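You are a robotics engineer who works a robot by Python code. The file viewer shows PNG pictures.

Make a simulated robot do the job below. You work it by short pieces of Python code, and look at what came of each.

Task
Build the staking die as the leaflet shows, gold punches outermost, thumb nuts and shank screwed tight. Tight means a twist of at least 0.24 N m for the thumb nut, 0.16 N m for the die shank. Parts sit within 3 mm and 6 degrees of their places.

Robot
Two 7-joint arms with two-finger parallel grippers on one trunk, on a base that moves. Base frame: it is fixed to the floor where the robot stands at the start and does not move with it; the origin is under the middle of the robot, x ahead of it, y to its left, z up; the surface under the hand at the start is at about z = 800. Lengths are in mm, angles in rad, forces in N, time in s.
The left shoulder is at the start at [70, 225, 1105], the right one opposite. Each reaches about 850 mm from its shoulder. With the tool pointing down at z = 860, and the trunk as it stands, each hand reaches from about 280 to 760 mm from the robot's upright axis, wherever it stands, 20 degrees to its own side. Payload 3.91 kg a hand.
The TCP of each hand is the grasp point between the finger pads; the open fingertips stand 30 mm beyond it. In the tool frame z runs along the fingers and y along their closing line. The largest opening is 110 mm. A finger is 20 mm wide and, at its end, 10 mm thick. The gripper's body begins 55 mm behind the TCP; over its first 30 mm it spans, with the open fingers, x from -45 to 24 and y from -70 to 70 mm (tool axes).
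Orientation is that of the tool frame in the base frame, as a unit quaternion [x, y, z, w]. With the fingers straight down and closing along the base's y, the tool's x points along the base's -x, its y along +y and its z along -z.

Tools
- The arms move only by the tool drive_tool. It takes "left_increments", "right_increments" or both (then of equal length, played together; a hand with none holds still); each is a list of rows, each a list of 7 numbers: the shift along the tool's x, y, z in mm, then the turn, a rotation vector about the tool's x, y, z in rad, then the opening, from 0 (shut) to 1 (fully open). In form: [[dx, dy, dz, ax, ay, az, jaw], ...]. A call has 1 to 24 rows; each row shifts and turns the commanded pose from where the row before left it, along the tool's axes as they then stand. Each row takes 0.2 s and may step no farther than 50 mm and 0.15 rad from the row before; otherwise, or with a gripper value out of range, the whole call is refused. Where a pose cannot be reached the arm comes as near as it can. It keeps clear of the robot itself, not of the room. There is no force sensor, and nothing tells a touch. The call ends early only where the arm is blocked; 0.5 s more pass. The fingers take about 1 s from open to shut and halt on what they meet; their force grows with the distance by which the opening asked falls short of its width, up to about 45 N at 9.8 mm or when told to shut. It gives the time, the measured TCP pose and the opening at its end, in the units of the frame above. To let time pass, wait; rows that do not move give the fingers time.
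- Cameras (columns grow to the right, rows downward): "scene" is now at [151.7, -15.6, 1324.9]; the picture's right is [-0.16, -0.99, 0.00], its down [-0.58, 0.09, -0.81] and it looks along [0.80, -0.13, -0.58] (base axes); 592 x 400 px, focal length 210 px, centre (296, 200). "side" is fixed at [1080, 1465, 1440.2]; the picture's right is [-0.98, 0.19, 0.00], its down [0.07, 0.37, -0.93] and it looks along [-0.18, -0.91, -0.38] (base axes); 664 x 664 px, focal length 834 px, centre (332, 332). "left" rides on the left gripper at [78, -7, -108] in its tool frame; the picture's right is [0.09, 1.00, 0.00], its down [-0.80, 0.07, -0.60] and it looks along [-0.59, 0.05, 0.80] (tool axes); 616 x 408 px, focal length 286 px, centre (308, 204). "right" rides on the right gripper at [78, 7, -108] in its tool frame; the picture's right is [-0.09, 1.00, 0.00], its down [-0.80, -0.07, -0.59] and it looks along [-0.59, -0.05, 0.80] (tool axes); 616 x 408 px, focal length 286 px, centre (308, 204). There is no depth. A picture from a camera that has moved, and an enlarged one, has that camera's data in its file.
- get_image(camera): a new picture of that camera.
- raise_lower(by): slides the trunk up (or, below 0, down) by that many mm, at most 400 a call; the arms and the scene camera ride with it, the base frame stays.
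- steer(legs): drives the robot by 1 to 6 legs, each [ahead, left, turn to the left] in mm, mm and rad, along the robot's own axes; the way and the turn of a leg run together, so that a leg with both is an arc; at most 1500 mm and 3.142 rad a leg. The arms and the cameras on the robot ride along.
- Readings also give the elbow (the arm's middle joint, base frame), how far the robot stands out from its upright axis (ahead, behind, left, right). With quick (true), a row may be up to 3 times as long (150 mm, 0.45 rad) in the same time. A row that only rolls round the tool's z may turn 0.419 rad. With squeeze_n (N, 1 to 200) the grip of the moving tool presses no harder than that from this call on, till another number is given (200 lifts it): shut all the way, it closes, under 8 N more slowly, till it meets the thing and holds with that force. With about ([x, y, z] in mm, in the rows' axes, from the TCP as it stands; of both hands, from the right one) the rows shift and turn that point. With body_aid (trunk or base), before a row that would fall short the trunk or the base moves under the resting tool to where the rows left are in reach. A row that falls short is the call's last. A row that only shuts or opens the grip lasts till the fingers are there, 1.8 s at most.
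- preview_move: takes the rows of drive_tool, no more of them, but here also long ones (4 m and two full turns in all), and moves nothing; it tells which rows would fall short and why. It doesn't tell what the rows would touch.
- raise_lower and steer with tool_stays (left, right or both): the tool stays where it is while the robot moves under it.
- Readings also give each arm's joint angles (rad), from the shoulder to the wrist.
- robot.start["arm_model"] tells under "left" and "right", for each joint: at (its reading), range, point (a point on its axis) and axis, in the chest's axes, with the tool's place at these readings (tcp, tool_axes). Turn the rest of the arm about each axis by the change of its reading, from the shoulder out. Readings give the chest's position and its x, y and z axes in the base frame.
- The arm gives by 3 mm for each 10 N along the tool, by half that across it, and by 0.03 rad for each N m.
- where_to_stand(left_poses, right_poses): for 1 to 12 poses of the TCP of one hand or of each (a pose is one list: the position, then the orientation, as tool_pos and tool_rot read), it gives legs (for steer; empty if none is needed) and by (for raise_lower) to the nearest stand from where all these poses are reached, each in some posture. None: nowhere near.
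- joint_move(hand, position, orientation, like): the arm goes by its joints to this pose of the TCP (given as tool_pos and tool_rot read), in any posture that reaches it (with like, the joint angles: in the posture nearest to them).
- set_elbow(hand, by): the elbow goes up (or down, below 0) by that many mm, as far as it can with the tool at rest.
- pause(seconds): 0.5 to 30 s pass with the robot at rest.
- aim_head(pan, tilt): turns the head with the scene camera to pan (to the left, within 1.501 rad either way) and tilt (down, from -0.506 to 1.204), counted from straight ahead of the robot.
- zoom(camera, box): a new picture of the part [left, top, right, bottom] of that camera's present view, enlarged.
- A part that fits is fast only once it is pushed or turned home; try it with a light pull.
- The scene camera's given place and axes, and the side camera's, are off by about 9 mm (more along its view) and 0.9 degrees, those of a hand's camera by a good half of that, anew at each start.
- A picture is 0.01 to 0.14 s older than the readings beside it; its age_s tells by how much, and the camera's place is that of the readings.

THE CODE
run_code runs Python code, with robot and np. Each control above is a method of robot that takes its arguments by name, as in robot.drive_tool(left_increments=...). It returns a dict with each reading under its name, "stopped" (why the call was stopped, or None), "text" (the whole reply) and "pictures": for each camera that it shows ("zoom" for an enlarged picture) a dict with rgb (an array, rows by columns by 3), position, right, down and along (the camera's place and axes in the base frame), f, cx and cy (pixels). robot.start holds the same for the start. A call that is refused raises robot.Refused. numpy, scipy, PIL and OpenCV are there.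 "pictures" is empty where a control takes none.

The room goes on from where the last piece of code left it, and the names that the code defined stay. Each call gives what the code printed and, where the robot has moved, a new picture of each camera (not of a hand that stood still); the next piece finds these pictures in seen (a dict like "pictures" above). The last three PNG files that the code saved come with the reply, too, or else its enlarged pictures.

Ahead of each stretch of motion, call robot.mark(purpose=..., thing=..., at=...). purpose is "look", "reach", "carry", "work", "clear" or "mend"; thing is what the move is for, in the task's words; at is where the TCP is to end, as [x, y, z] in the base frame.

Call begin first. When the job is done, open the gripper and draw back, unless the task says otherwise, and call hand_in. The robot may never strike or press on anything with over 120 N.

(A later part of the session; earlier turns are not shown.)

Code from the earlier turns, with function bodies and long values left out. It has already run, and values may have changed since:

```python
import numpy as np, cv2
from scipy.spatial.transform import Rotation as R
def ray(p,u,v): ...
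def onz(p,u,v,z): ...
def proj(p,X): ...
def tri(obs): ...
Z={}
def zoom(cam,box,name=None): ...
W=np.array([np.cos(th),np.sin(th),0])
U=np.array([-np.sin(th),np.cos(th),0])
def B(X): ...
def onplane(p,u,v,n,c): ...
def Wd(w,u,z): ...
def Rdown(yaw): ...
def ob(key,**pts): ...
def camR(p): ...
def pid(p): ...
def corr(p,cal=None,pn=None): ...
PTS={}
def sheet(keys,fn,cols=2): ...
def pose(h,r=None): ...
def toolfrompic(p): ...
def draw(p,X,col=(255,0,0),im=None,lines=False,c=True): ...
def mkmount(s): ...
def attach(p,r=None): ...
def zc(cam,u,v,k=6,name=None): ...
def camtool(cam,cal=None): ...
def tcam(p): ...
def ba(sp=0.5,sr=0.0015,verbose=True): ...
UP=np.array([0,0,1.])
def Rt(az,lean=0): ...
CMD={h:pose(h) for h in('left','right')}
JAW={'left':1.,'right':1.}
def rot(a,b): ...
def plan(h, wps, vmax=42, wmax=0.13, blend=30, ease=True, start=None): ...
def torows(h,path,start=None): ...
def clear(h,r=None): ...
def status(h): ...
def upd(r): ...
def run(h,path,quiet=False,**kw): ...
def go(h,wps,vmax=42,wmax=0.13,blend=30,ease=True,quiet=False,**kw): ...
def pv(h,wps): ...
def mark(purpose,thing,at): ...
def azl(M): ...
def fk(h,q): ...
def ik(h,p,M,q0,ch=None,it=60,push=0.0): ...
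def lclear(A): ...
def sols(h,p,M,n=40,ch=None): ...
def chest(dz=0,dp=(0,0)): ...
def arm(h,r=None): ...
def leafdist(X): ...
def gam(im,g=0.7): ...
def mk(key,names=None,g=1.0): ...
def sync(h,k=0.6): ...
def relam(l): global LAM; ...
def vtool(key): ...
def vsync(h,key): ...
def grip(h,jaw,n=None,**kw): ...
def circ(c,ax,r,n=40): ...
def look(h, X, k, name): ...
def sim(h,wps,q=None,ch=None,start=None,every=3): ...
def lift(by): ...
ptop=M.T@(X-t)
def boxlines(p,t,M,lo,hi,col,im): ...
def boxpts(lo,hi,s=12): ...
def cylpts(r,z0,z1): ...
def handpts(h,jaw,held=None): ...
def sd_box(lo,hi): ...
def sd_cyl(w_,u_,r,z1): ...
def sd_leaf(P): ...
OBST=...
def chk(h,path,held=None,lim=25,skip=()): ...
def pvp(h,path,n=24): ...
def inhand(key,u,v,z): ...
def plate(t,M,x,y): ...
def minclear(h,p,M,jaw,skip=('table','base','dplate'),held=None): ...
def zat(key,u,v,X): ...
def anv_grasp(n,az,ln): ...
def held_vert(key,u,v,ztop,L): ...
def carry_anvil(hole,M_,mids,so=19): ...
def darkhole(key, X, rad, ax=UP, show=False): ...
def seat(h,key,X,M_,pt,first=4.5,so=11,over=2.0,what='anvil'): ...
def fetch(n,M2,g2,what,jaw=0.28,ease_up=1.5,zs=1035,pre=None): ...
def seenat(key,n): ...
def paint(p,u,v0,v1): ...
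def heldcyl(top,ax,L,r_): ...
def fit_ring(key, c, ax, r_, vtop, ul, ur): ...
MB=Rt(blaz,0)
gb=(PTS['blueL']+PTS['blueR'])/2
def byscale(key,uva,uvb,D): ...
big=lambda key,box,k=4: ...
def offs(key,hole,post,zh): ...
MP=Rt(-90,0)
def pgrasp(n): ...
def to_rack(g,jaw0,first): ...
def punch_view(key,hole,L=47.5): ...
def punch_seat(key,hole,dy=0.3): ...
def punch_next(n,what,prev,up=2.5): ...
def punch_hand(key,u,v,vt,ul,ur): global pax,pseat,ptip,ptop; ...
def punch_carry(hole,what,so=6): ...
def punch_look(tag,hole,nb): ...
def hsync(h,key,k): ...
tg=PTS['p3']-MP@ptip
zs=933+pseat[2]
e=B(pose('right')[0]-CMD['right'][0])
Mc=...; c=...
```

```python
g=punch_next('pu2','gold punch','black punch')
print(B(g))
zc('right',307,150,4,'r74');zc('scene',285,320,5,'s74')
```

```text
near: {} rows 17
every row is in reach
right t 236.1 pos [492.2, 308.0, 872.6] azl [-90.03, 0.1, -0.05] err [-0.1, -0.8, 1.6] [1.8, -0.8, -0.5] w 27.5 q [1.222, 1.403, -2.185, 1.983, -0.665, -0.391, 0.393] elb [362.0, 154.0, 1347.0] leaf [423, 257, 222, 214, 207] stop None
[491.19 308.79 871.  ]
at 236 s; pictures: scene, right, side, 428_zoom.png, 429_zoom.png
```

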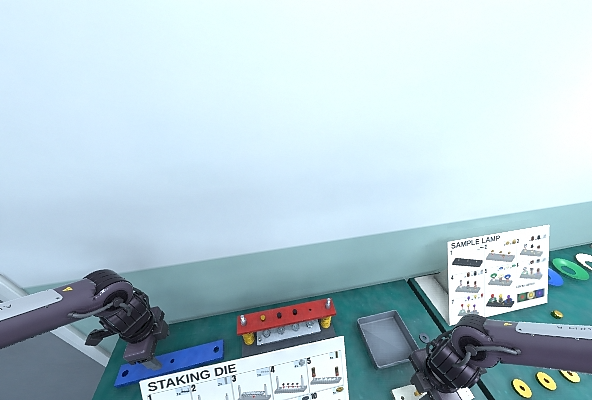

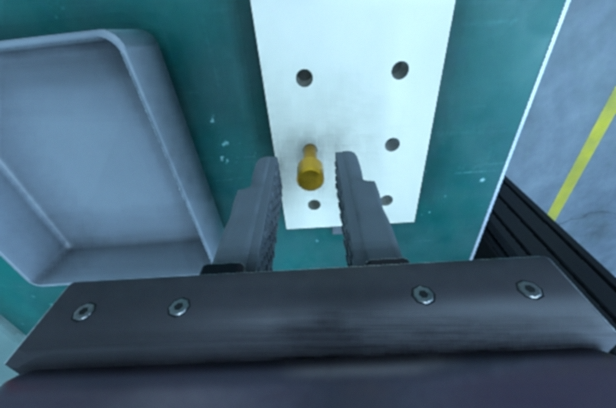

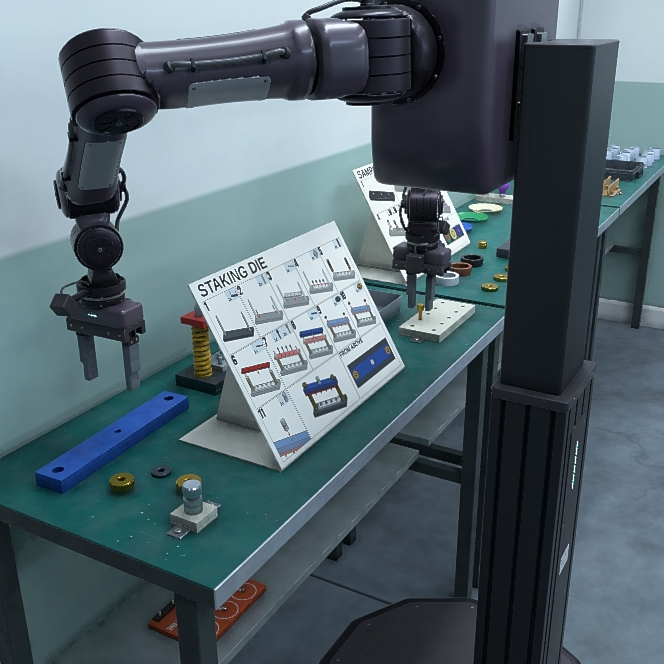

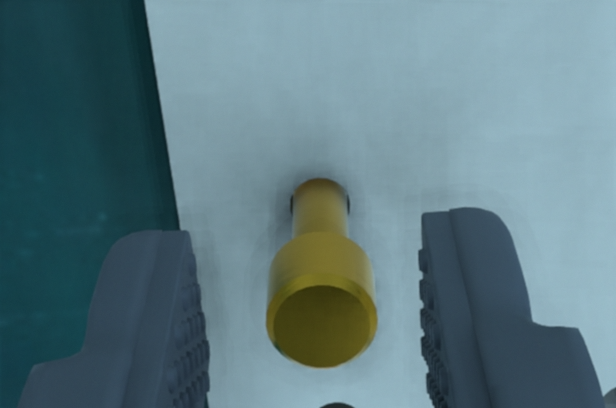

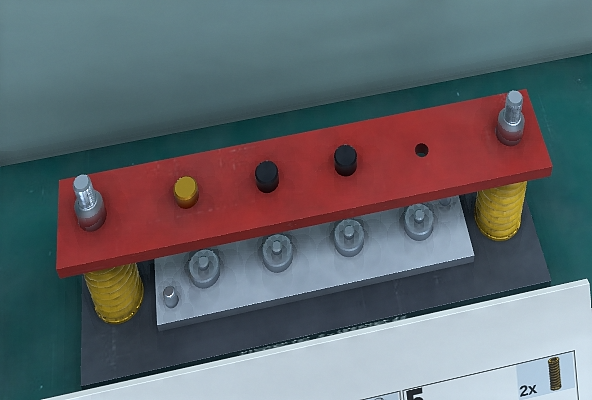

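```python
sync('right',0.4)
run('right',[(g+W*0.1,MP,0.2),(g+W*0.1,MP,0.0)],quiet=True,squeeze_n=35)
grip('right',0.0)
zc('right',307,150,4,'r75')
```

```text
right t 237.6 pos [491.4, 308.6, 871.2] azl [-90.03, -0.27, 0.25] err [0.1, -0.2, 0.2] [-4.6, 4.3, -0.5] w 12.4 q [1.22, 1.395, -2.185, 1.981, -0.672, -0.394, 0.401] elb [365.0, 154.0, 1346.0] leaf [423, 255, 221, 213, 206] stop None
at 238 s; pictures: scene, right, side, 433_zoom.png
```

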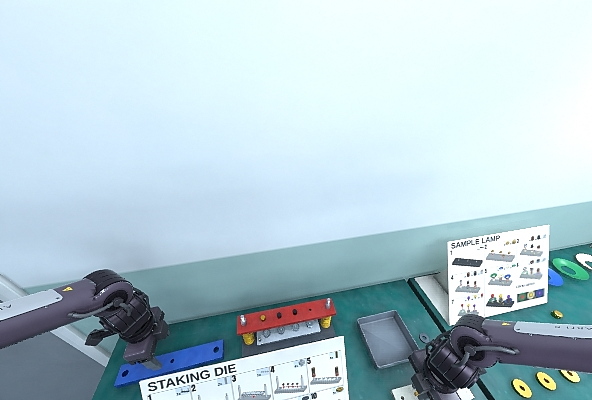

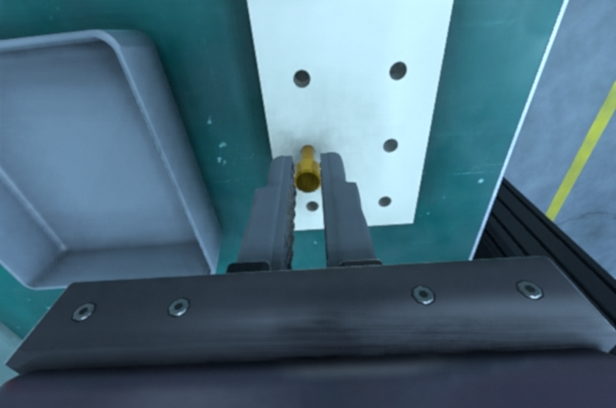

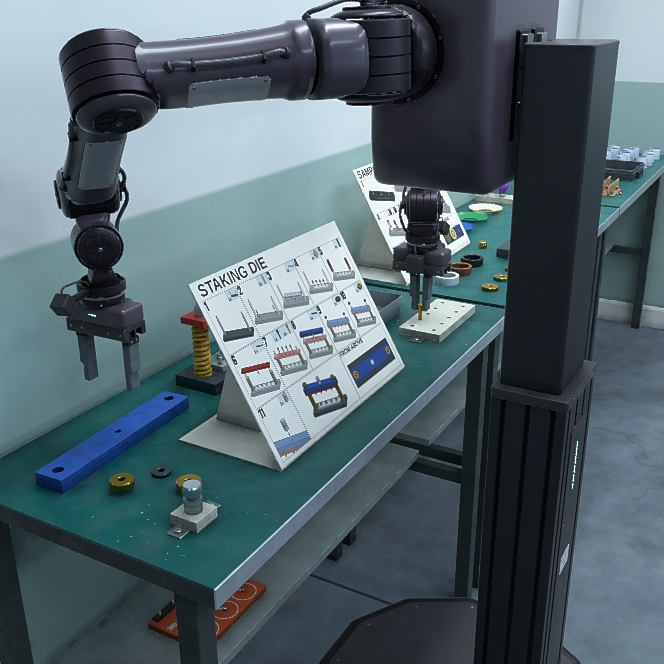

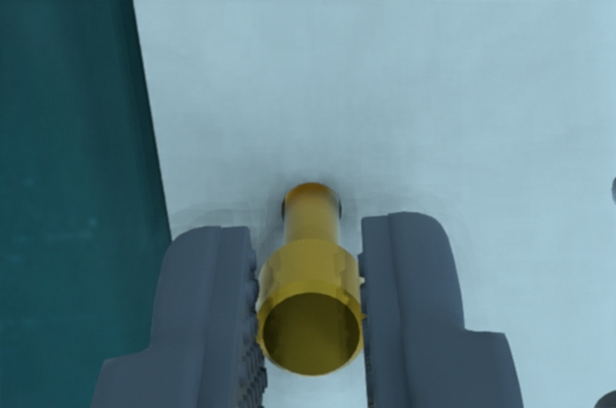

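```python
punch_hand('r75',311.5,332,182.5,284.5,338.5)
```

```text
in hand [-0.59  0.08 20.23] [-0.  0.  1.]
ring shift [0.84 0.08]
tip [ 0.39  0.19 67.22]
at 238 s; pictures: none, as the robot has not moved
```

```python
punch_carry('p4','gold punch',so=6)
punch_look('r76','p4',None)
```

```text
near: {'held-rack': (-1.3, 0), 'held-table': (14.7, 0), 'held-red': (5.5, 14)} rows 15
every row is in reach
right t 241.7 pos [716.4, 552.9, 1005.4] azl [-90.03, -0.21, 0.09] err [1.2, -1.6, -0.7] [-3.6, 1.7, -0.5] w 12.4 q [1.609, 0.468, -1.988, 1.628, -1.169, 0.007, 1.141] elb [585.0, 322.0, 1386.0] leaf [361, 244, 186, 152, 133] stop None
r76a {'p4': [308.6, 147.4]}
r76b {'p4': [344.1, 259.0]}
tip ring [305.62 243.22] [350.64 285.01]
at 242 s; pictures: scene, right, side, t1.png
```

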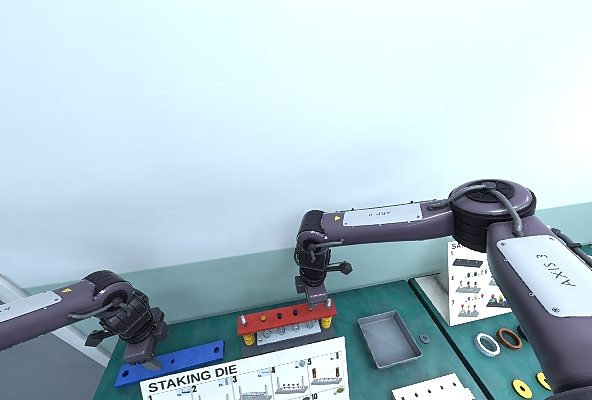

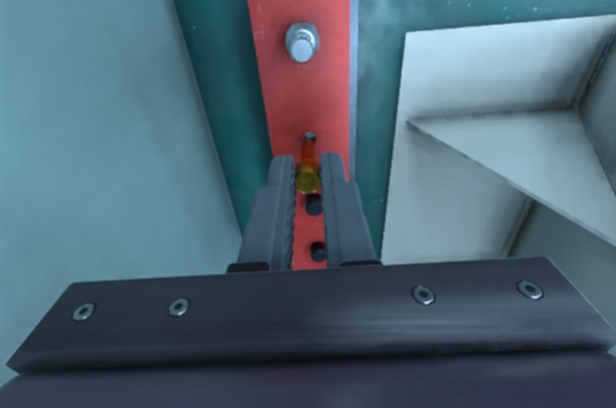

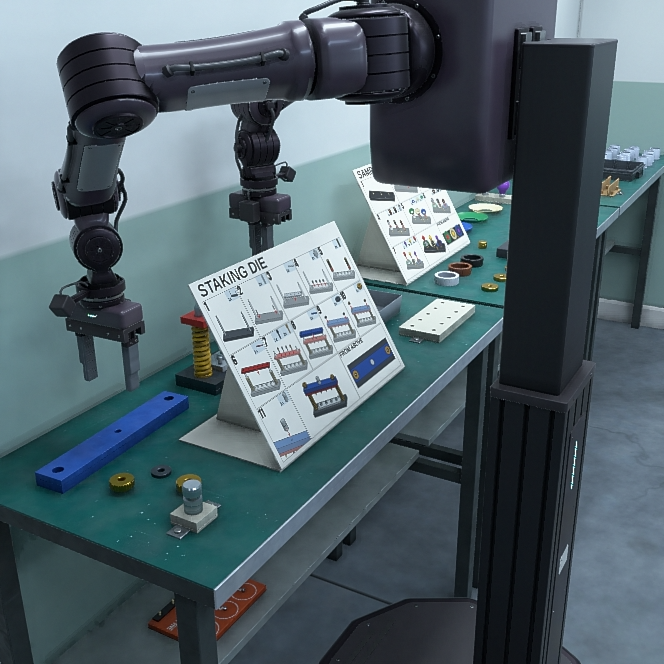

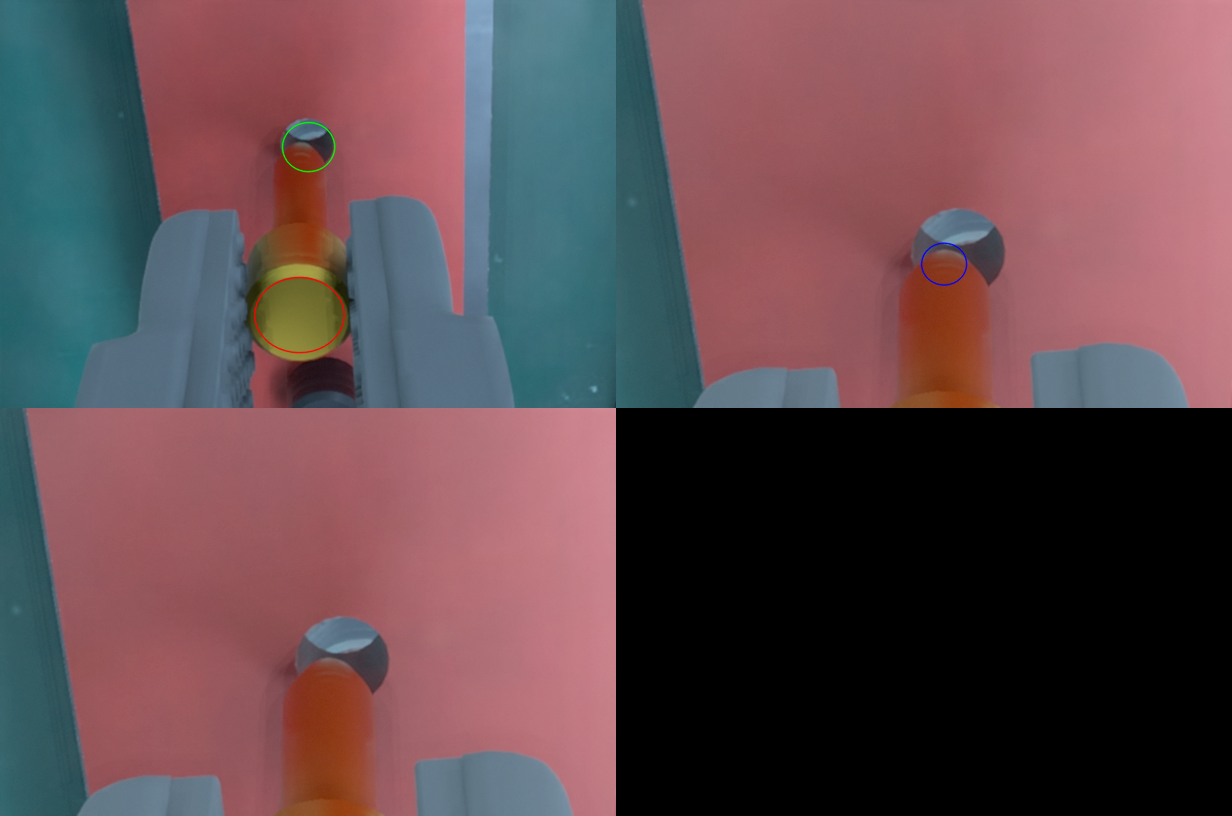

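```python
p=Z['r76b'];tc=tcam(p);t,M=vtool('r76b')
Xh=onz(corr(p),342.5,251,933.0) if True else None
print('hole',B(Xh),'tool',B(t),azl(M))
print('tip',B(t+M@ptip),'seat',B(t+M@pseat))
```

```text
hole [715.11 553.28 933.  ] tool [ 716.65  552.58 1006.04] [-90.05, -0.22, 0.11]
tip [716.33 551.93 938.82] seat [716.48 552.8  974.11]
at 242 s; pictures: none, as the robot has not moved
```

```python
hsync('right','r76b',0.6)
tq=Wd(715.2,553.6,1003.0)
go('right',[(tq,MP)],vmax=2,blend=1)
punch_look('r77','p4',None)
t,M=vtool('r77b');print('tip',B(t+M@ptip),'seat',B(t+M@pseat))
```

```text
dev [ 1.43 -1.93 -0.09] [-3.79  1.95 -0.94]
right t 242.7 pos [715.3, 553.9, 1002.0] azl [-90.03, -0.21, 0.09] err [0.1, 0.3, -1.0] [-3.6, 1.7, -0.5] w 12.4 q [1.604, 0.457, -2.007, 1.623, -1.15, 0.005, 1.145] elb [583.0, 329.0, 1386.0] leaf [362, 240, 182, 149, 131] stop None
r77a {'p4': [309.7, 143.9]}
r77b {'p4': [331.9, 259.9]}
tip ring [305.62 243.22] [350.64 285.01]
tip [715.34 553.65 934.88] seat [715.45 554.52 970.17]
at 243 s; pictures: scene, right, side, t1.png
```

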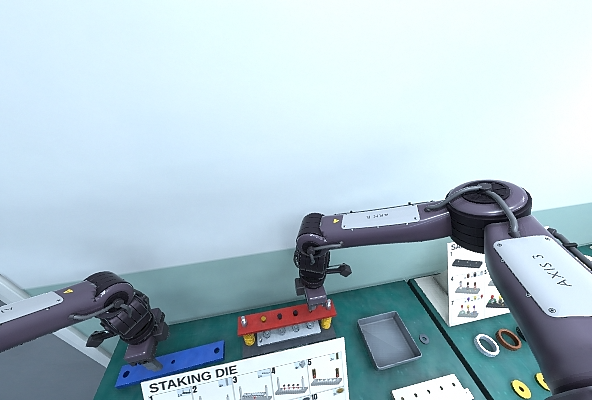

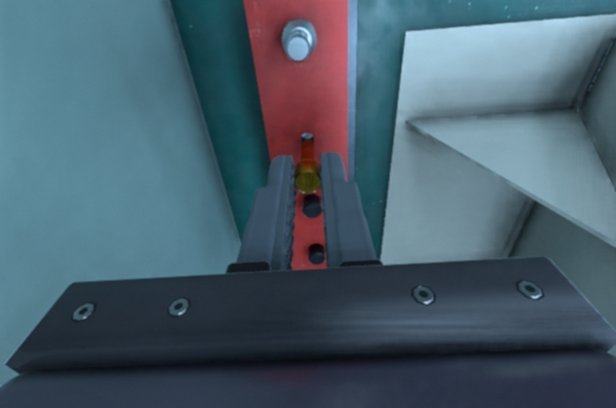

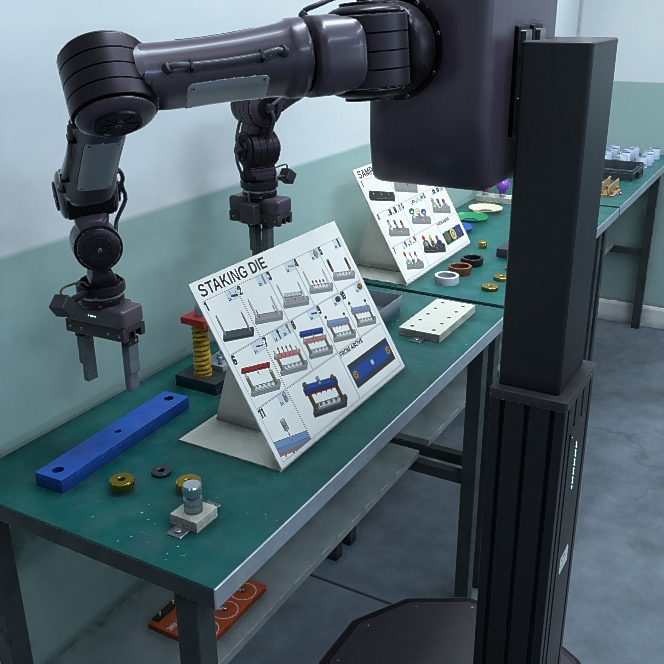

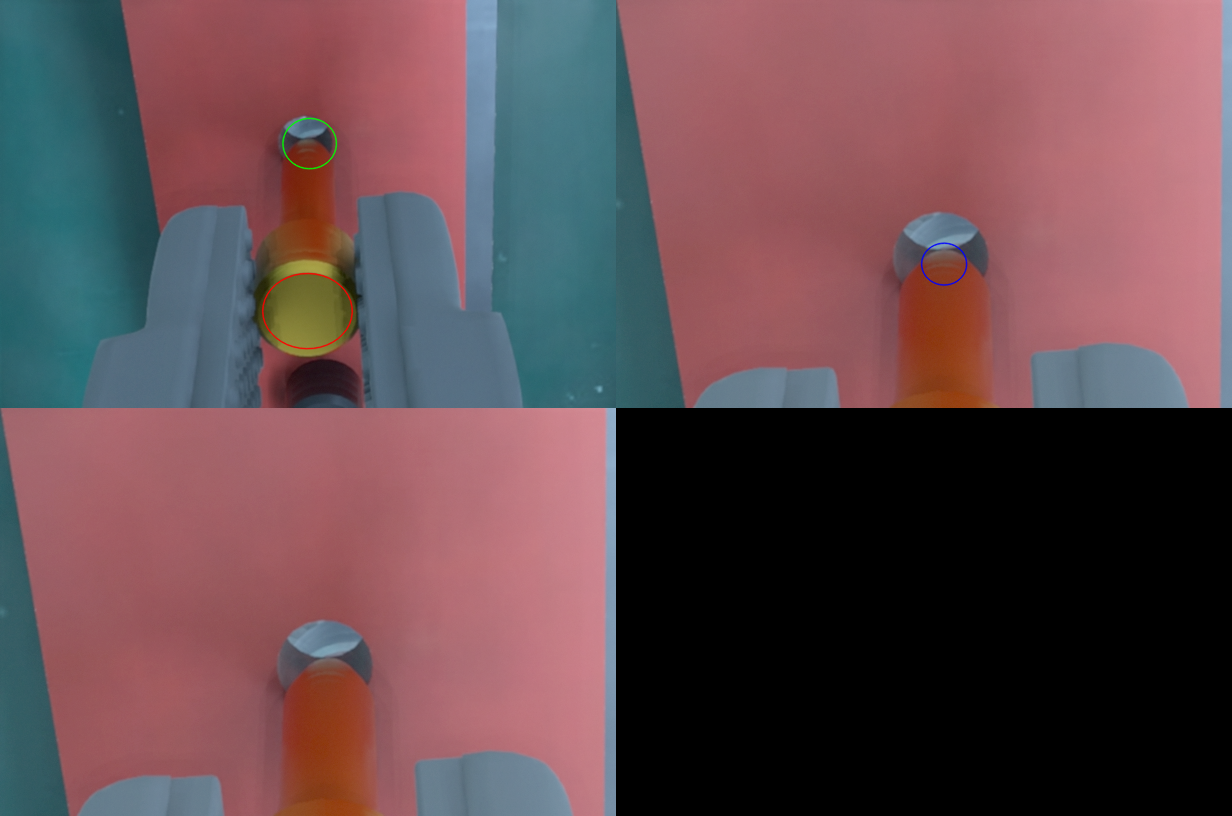

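```python
print('hole',B(onz(corr(Z['r77b']),324.5,256,933.0)))
c,Mc=CMD['right'];zs=933+pseat[2]
mark('carry','gold punch',np.array([c[0],c[1],zs]))
d=W*0.3-U*0.2
go('right',[(c+d-UP*1.5,Mc),(c+d-UP*11,Mc)],vmax=4.5,blend=1)
e=B(pose('right')[0]-CMD['right'][0]);print(e)
if e[2]<3:
    c,Mc=CMD['right'];t=c.copy();t[2]=zs-1.5
    go('right',[(t,Mc)],vmax=8)
    print('above seat',pose('right')[0][2]-zs)
zc('right',307,150,4,'r78');zc('scene',285,320,5,'s78')
```

```text
hole [715.66 553.65 933.  ]
right t 243.7 pos [714.6, 553.8, 991.8] azl [-90.13, -0.31, 0.14] err [-0.9, 0.4, -0.2] [-5.5, 2.5, -2.3] w 12.4 q [1.583, 0.449, -2.014, 1.604, -1.136, -0.009, 1.138] elb [586.0, 327.0, 1379.0] leaf [357, 232, 175, 144, 131] stop None
[-0.88  0.44 -0.2 ]
right t 245.0 pos [714.8, 554.3, 963.8] azl [-90.03, -0.36, 0.04] err [-0.7, 0.9, 0.4] [-6.3, 0.7, -0.5] w 12.4 q [1.527, 0.426, -2.033, 1.548, -1.093, -0.037, 1.11] elb [588.0, 335.0, 1367.0] leaf [345, 212, 159, 135, 131] stop None
above seat -1.1297845355428535
at 245 s; pictures: scene, right, side, 446_zoom.png, 447_zoom.png
```

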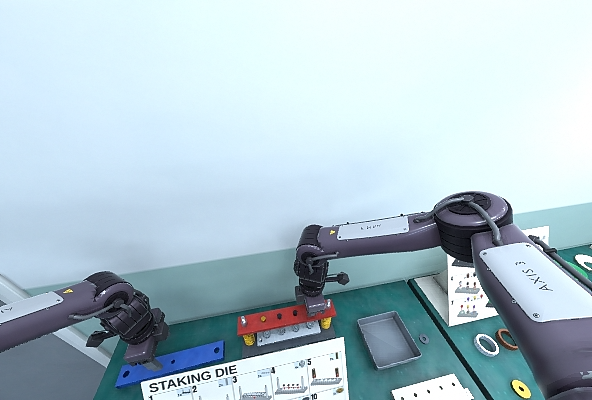

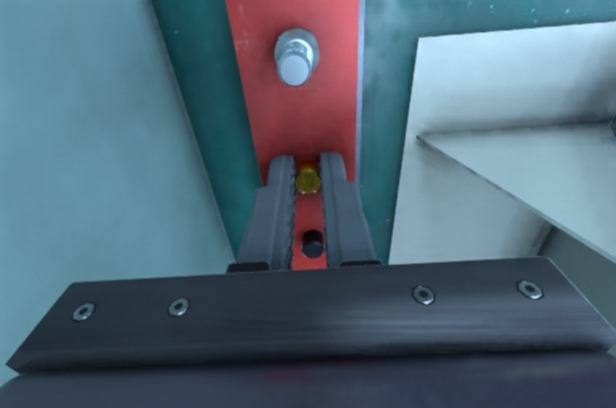

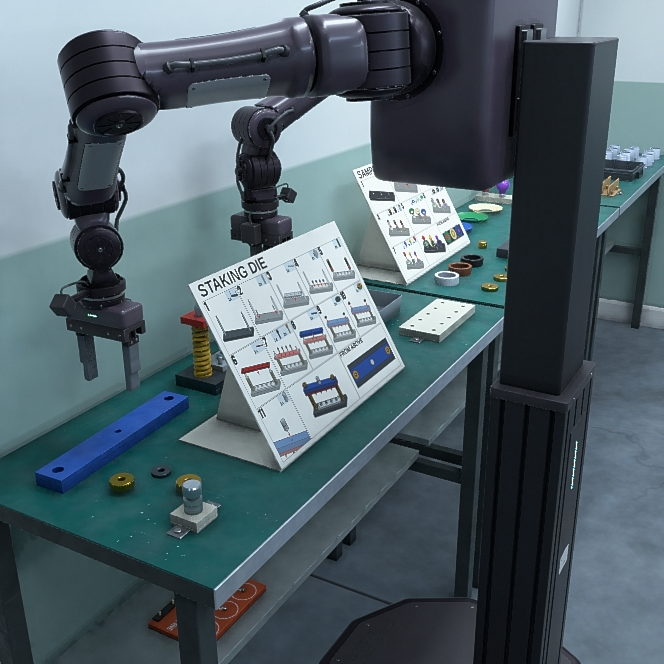

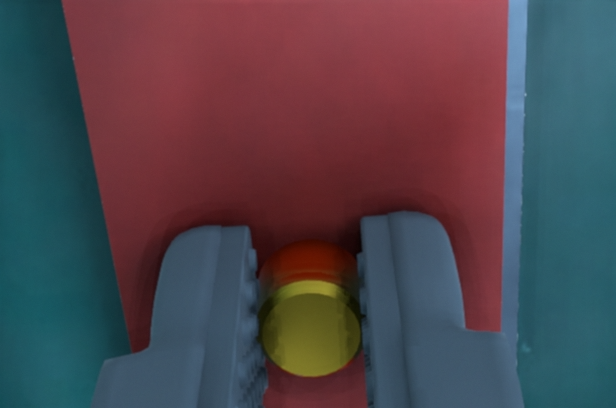

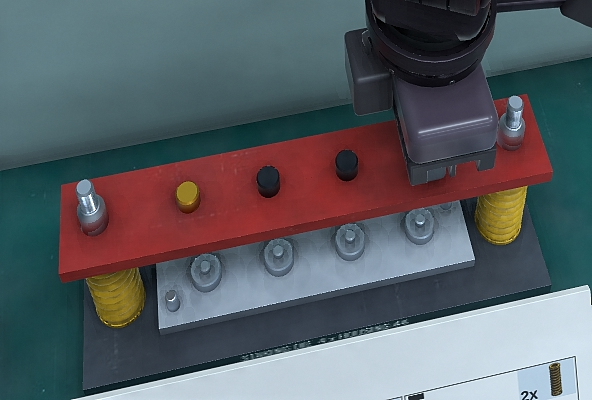

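```python
print({k:B(PTS[k]).round(1).tolist() for k in ['wash1','wash2','nut1','nut2','blueR','blueM','blueL','topR','topL']})
print(OBST.keys())
c,Mc=CMD['right'];b=B(c)
gw1=PTS['wash1'].copy();gw1[2]=800.3+1.2+29.7
wps=[(c+UP*37,Mc,0.25),(Wd(714,540,1035),MP,0.3),(Wd(700,440,1035),MP,0.4),(gw1+UP*120+U*15,MP,0.46),(gw1+UP*45,MP,0.46)]
path=plan('right',wps,start=(c+UP*2.5,Mc));print(chk('right',path,lim=18),pvp('right',path))
```

```text
{'wash1': [612.6, 184.4, 805.6], 'wash2': [586.7, 1023.3, 805.0], 'nut1': [522.5, 1039.4, 815.3], 'nut2': [608.0, 1082.0, 815.5], 'blueR': [707.6, 858.0, 821.4], 'blueM': [702.8, 986.0, 821.1], 'blueL': [697.7, 1114.1, 821.1], 'topR': [714.6, 497.9, 976.9], 'topL': [715.7, 753.8, 976.6]}
dict_keys(['wall', 'leaf', 'foot', 'gus', 'postR', 'postL', 'base', 'rack', 'tray', 'table', 'dowL', 'dowR', 'dplate', 'shank', 'sprR', 'sprL', 'red'])
near: {} rows 14
every row is in reach
{} True
at 245 s; pictures: scene, side
```

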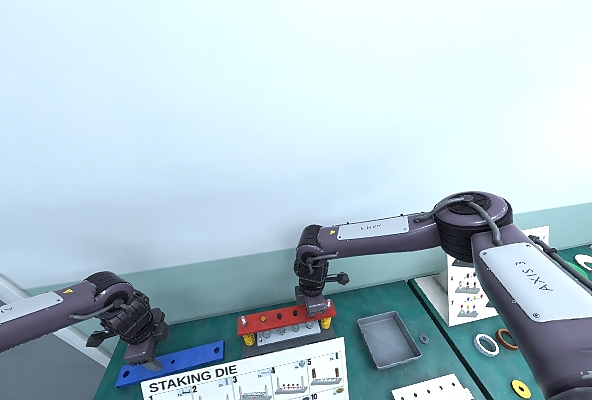

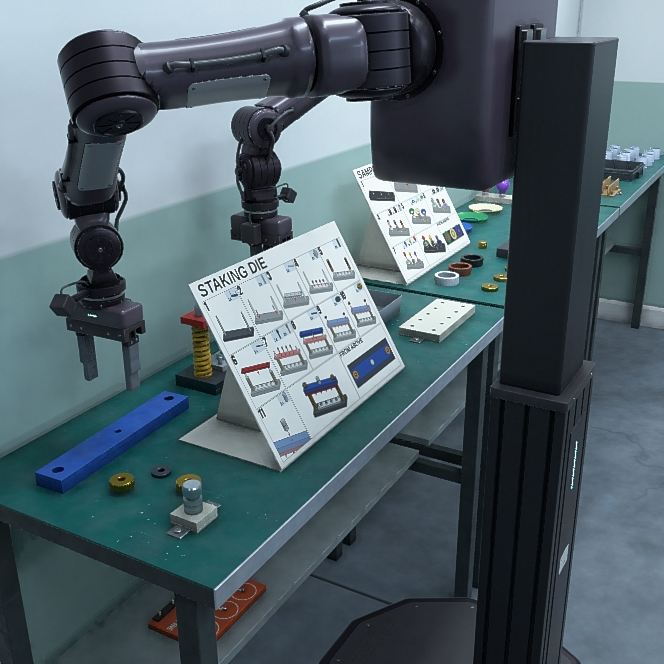

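```python
p=Z['r74'] if False else None
q=zc('scene',440,300,3,'s79')
pp=corr(q)
import PIL.Image as I
I.fromarray(q['rgb']).save('t1.png')
```

```text
at 245 s; pictures: t1.png
```

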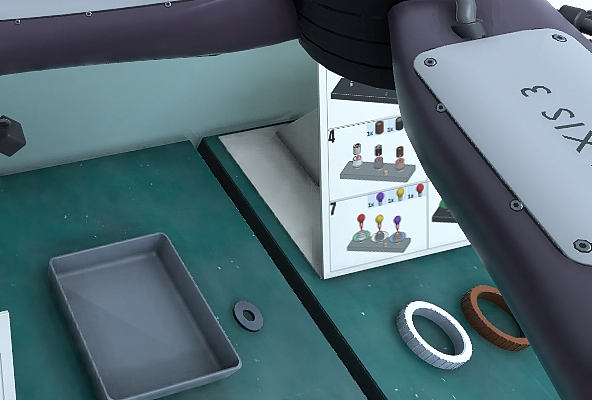

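```python
for nm,uv in dict(bl=(323,279),footback=(218,136),wash=(248,315),br=(470,246)).items(): print(nm,B(onz(pp,*uv,801 if nm!='wash' else 805.3)))
# top-left corner from the earlier full picture and the side camera
for n,P in handpts('right',0.46,None).items(): print(n,P.min(0),P.max(0))
```

```text
bl [630.41  70.54 801.  ]
footback [823.16  70.59 801.  ]
wash [613.   184.52 805.3 ]
br [ 627.96 -133.15  801.  ]
body [ -45.  -57. -102.] [ 24.  57. -55.]
wrist [ -60.  -60. -230.] [  60.   60. -100.]
cam [  40.  -12. -145.] [108.  26. -92.]
fing [-10.  -40.3 -55. ] [10.  40.3 30. ]
at 245 s; pictures: none, as the robot has not moved
```

```python
OBST['nleaf1']=sd_box((630,-400,800),(830,72,890));OBST['nleaf2']=sd_box((679,-400,890),(830,72,1070))
c,Mc=CMD['right'];mark('clear','gold punch',c+UP*70);run('right',[(c+UP*2.0,Mc,0.25)],quiet=True);sync('right',0.4);c,Mc=CMD['right']
wps=[(c+UP*37,Mc,0.25),(Wd(714,540,1035),MP,0.3),(Wd(700,440,1035),MP,0.4),(gw1+UP*120+U*15,MP,0.46),(gw1+UP*40,MP,0.46)]
path=plan('right',wps);chk('right',path,lim=30)
mark('reach','washer',gw1);run('right',path)
look('right',PTS['wash1'],3,'r80');im=mk('r80',['wash1'],g=.8)
zc('scene',285,320,5,'s80')
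sheet([im,Z['s80']['rgb']],'t1.png')
```

```text
near: {'fing-red': (21.9, 0), 'fing-postR': (29.4, 2)} rows 14
right t 249.2 pos [610.9, 183.4, 870.7] azl [-89.87, 0.26, 0.01] err [-1.7, -1.1, -0.5] [4.5, 0.2, 2.2] w 49.4 q [1.326, 1.243, -2.147, 1.438, -0.756, 0.021, 0.209] elb [409.0, 165.0, 1344.0] leaf [419, 339, 332, 332, 335] stop None
r80 {'wash1': [311.3, 201.0]}
at 249 s; pictures: scene, right, side, t1.png
```

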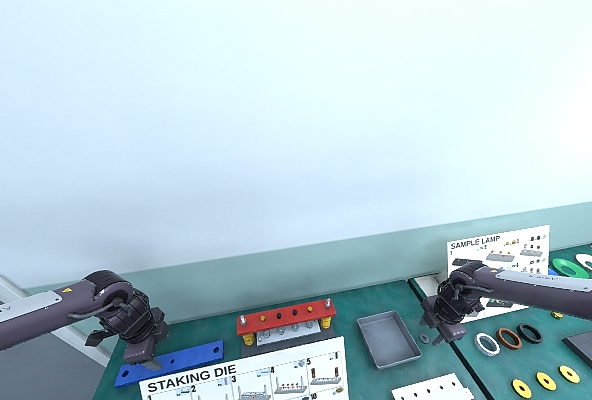

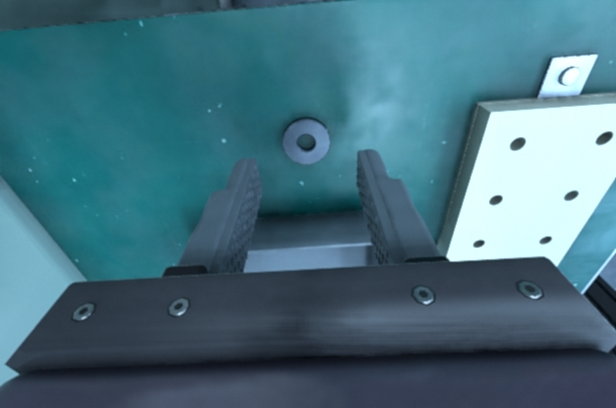

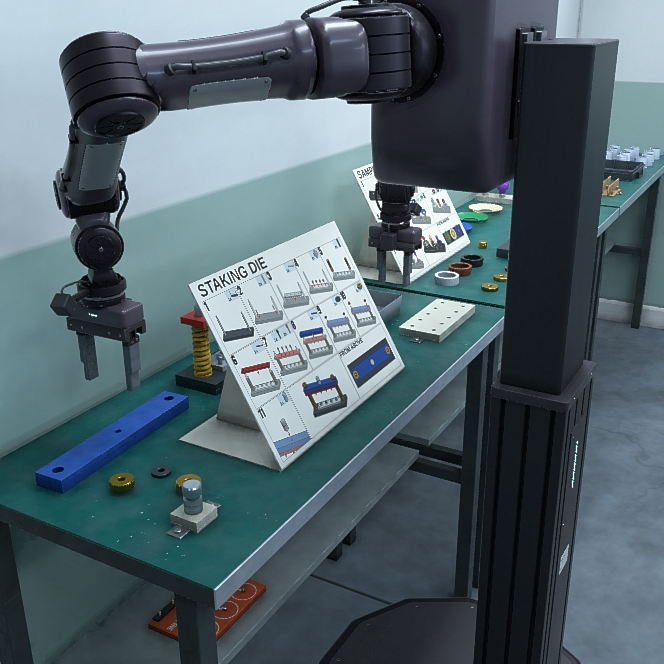

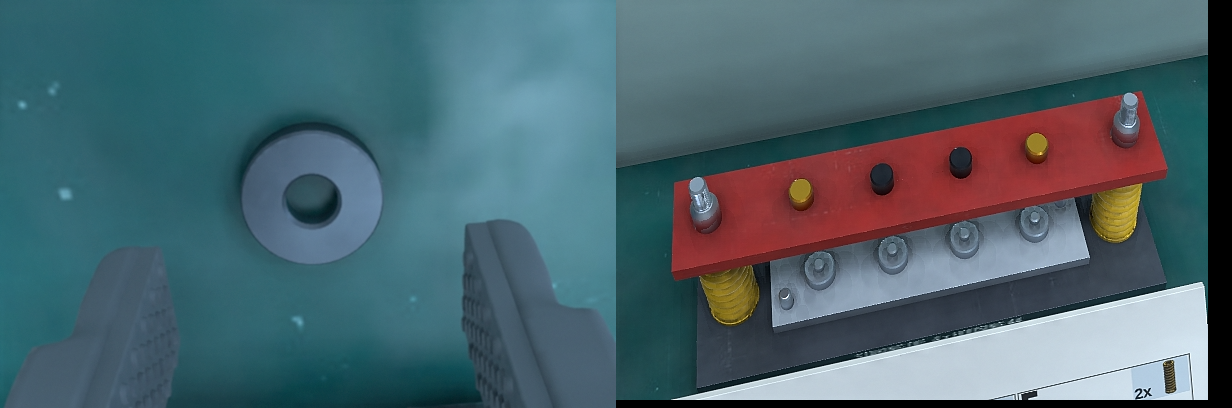

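```python
ob('r80',wash1=(312.7,200.5))
a=zc('side',335,330,6,'l1');b=zc('side',325,390,5,'l2');c=robot.get_image(camera='left')['pictures']['left']
sheet([a['rgb'],b['rgb']],'t1.png');sheet([c['rgb']],'t2.png',1)
print(B(CMD['left'][0]),B(pose('left')[0]),B(gb),JAW)
```

```text
[702.66 986.01 933.  ] [701.96 984.13 934.2 ] [702.66 986.01 833.  ] {'left': 0.64, 'right': 0.46}
at 249 s; pictures: t1.png, t2.png
```

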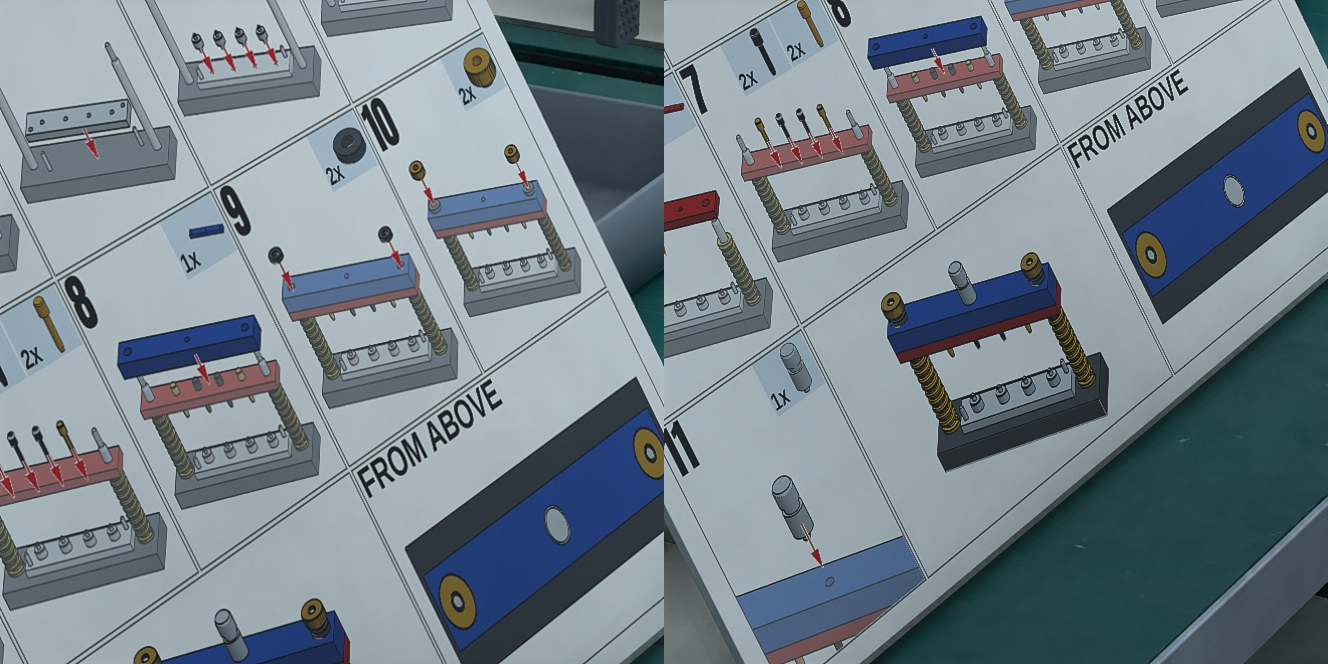

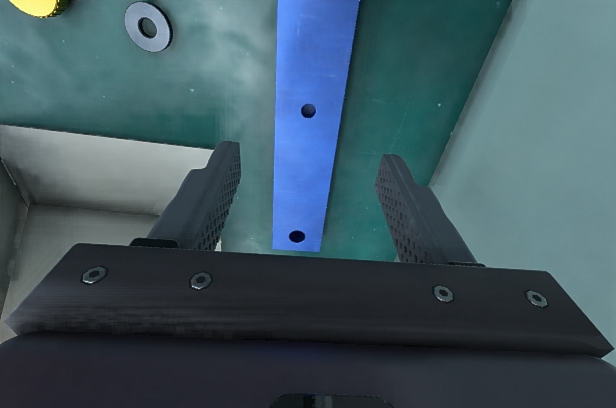

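```python
look('left',PTS['blueM'],5,'b1');mk('b1',['blueM']);look('left',PTS['blueR'],5,'b2');mk('b2',['blueR'])
sheet([Z['b1']['rgb'],Z['b2']['rgb']],'t1.png')
```

```text
b1 {'blueM': [298.7, 207.3]}
b2 {'blueR': [305.4, 206.4]}
at 249 s; pictures: t1.png
```

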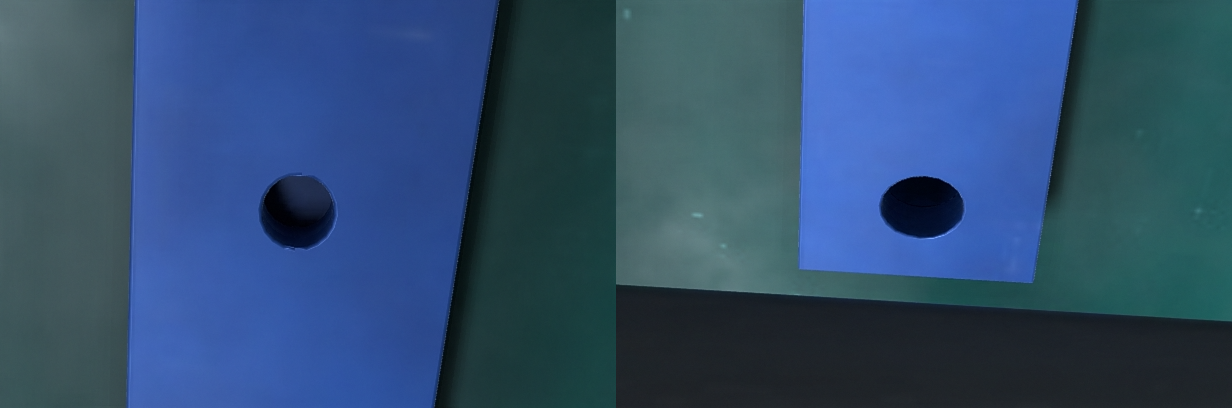

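```python
ob('b1',blueM=(298,211));ob('b2',blueR=(306,207.5))
mark('reach','blue plate',gb)
sync('left',0.3)
p1=plan('left',[(gb+UP*22,MB,0.64)]);p2=plan('left',[(gb+UP*0.5,MB,0.6)],vmax=12,start=p1[-1][:2])
path=p1+p2;chk('left',path,lim=20)
run('left',path,squeeze_n=200)
look('left',PTS['blueM'],2.5,'b3');im=mk('b3',['blueM'],g=.8)
a=zc('side',120,440,4,'b4');sheet([im,a['rgb']],'t1.png')
```

```text
near: {'fing-table': (2.5, 5)} rows 6
left t 251.2 pos [704.1, 984.8, 835.0] azl [92.28, -0.15, -0.05] err [1.5, -1.2, 1.5] [2.6, 1.0, 1.3] w 66.5 q [1.267, 0.77, -2.133, 1.314, -0.77, -0.035, 0.648] elb [533.0, 1090.0, 1305.0] leaf [288, 131, 129, 134, 158] stop None
b3 {'blueM': [305.0, 204.8]}
at 251 s; pictures: scene, left, side, t1.png
```

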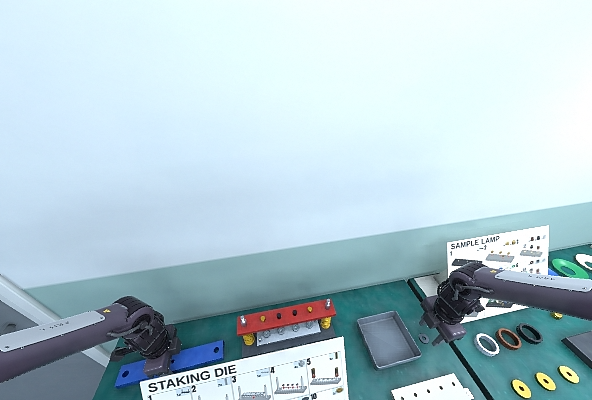

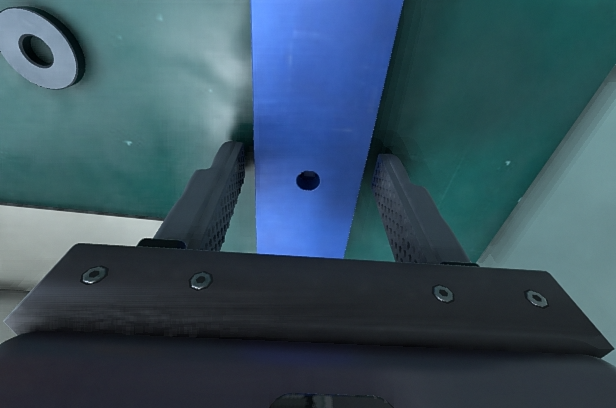

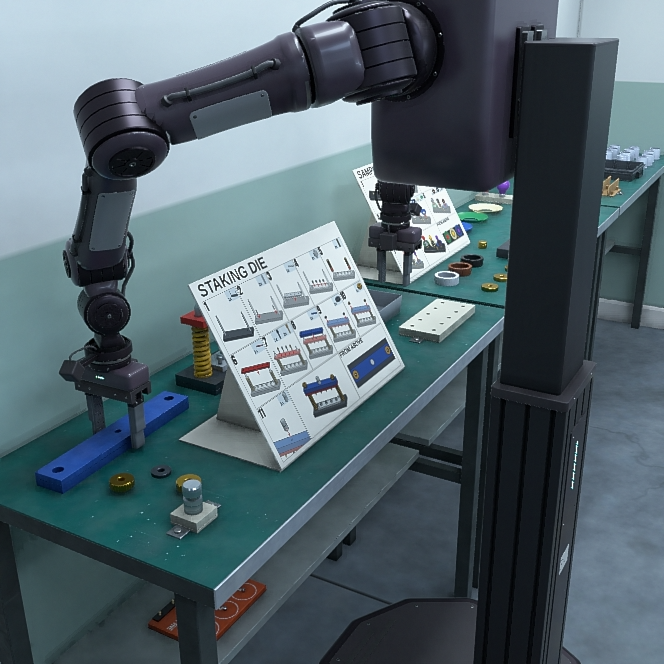

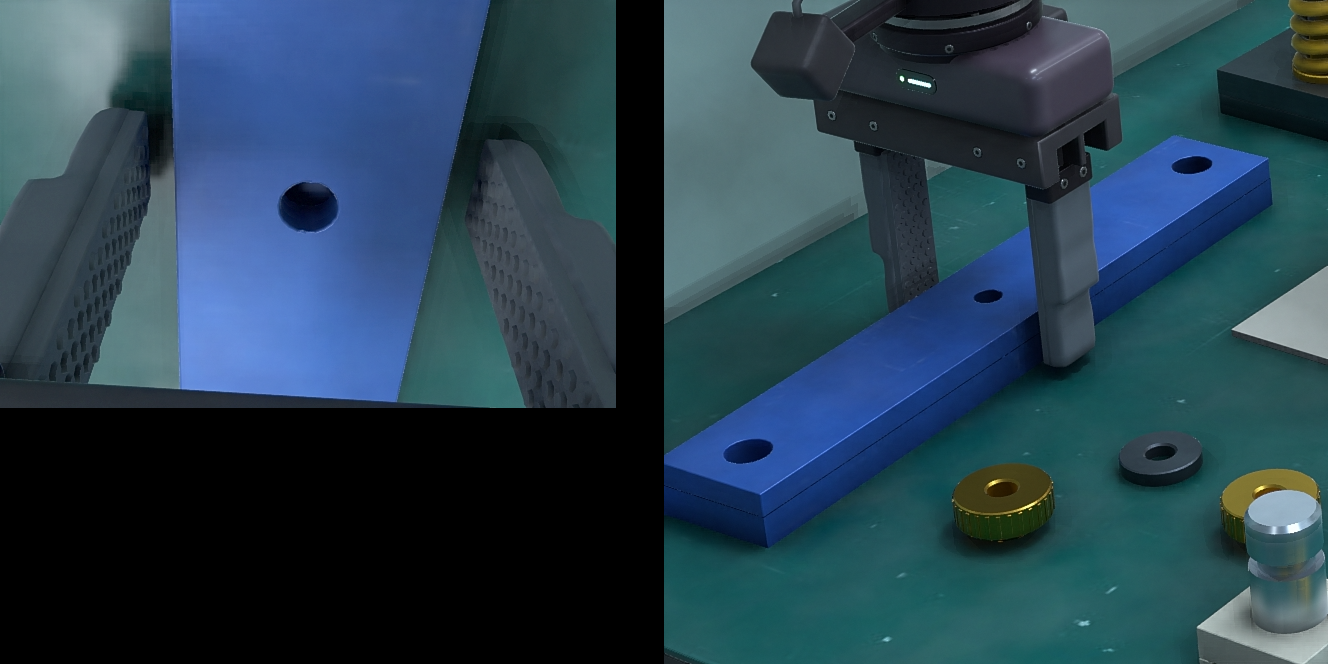

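```python
print(inhand('b3',308.3,206.8,821.3))
for uv in [(171.5,5),(180,385),(489,5),(399,398)]: print(inhand('b3',*uv,821.3))
print(B(vtool('b3')[0]),B(onz(corr(Z['b3']),308.3,206.8,821.3)))
```

```text
[ 0.62 -1.14 13.53]
[ 35.68 -25.93  13.62]
[-49.07 -25.86  13.43]
[40.16 23.83 13.6 ]
[-48.85  24.34  13.4 ]
[704.59 985.18 834.83] [703.42 985.79 821.3 ]
at 251 s; pictures: none, as the robot has not moved
```

```python
hsync('left','b3',0.6)
gq=Wd(703.2,985.9,833.4)
run('left',[(gq,MB,0.55),(gq,MB,0.0)],quiet=True)
grip('left',0.0)
look('left',PTS['blueM'],2.5,'b5');im=mk('b5',['blueM'],g=.8)
a=zc('side',120,440,4,'b6');sheet([im,a['rgb']],'t1.png')
```

```text
dev [ 1.93 -0.83  1.33] [2.24 0.77 0.12]
left t 252.8 pos [703.2, 985.3, 832.9] azl [92.13, 0.15, 0.05] err [-0.0, -0.6, -0.5] [-2.6, -1.0, -1.4] w 50.1 q [1.264, 0.778, -2.131, 1.318, -0.761, -0.037, 0.644] elb [531.0, 1092.0, 1306.0] leaf [289, 131, 128, 134, 157] stop None
b5 {'blueM': [306.1, 207.6]}
at 253 s; pictures: scene, left, side, t1.png
```

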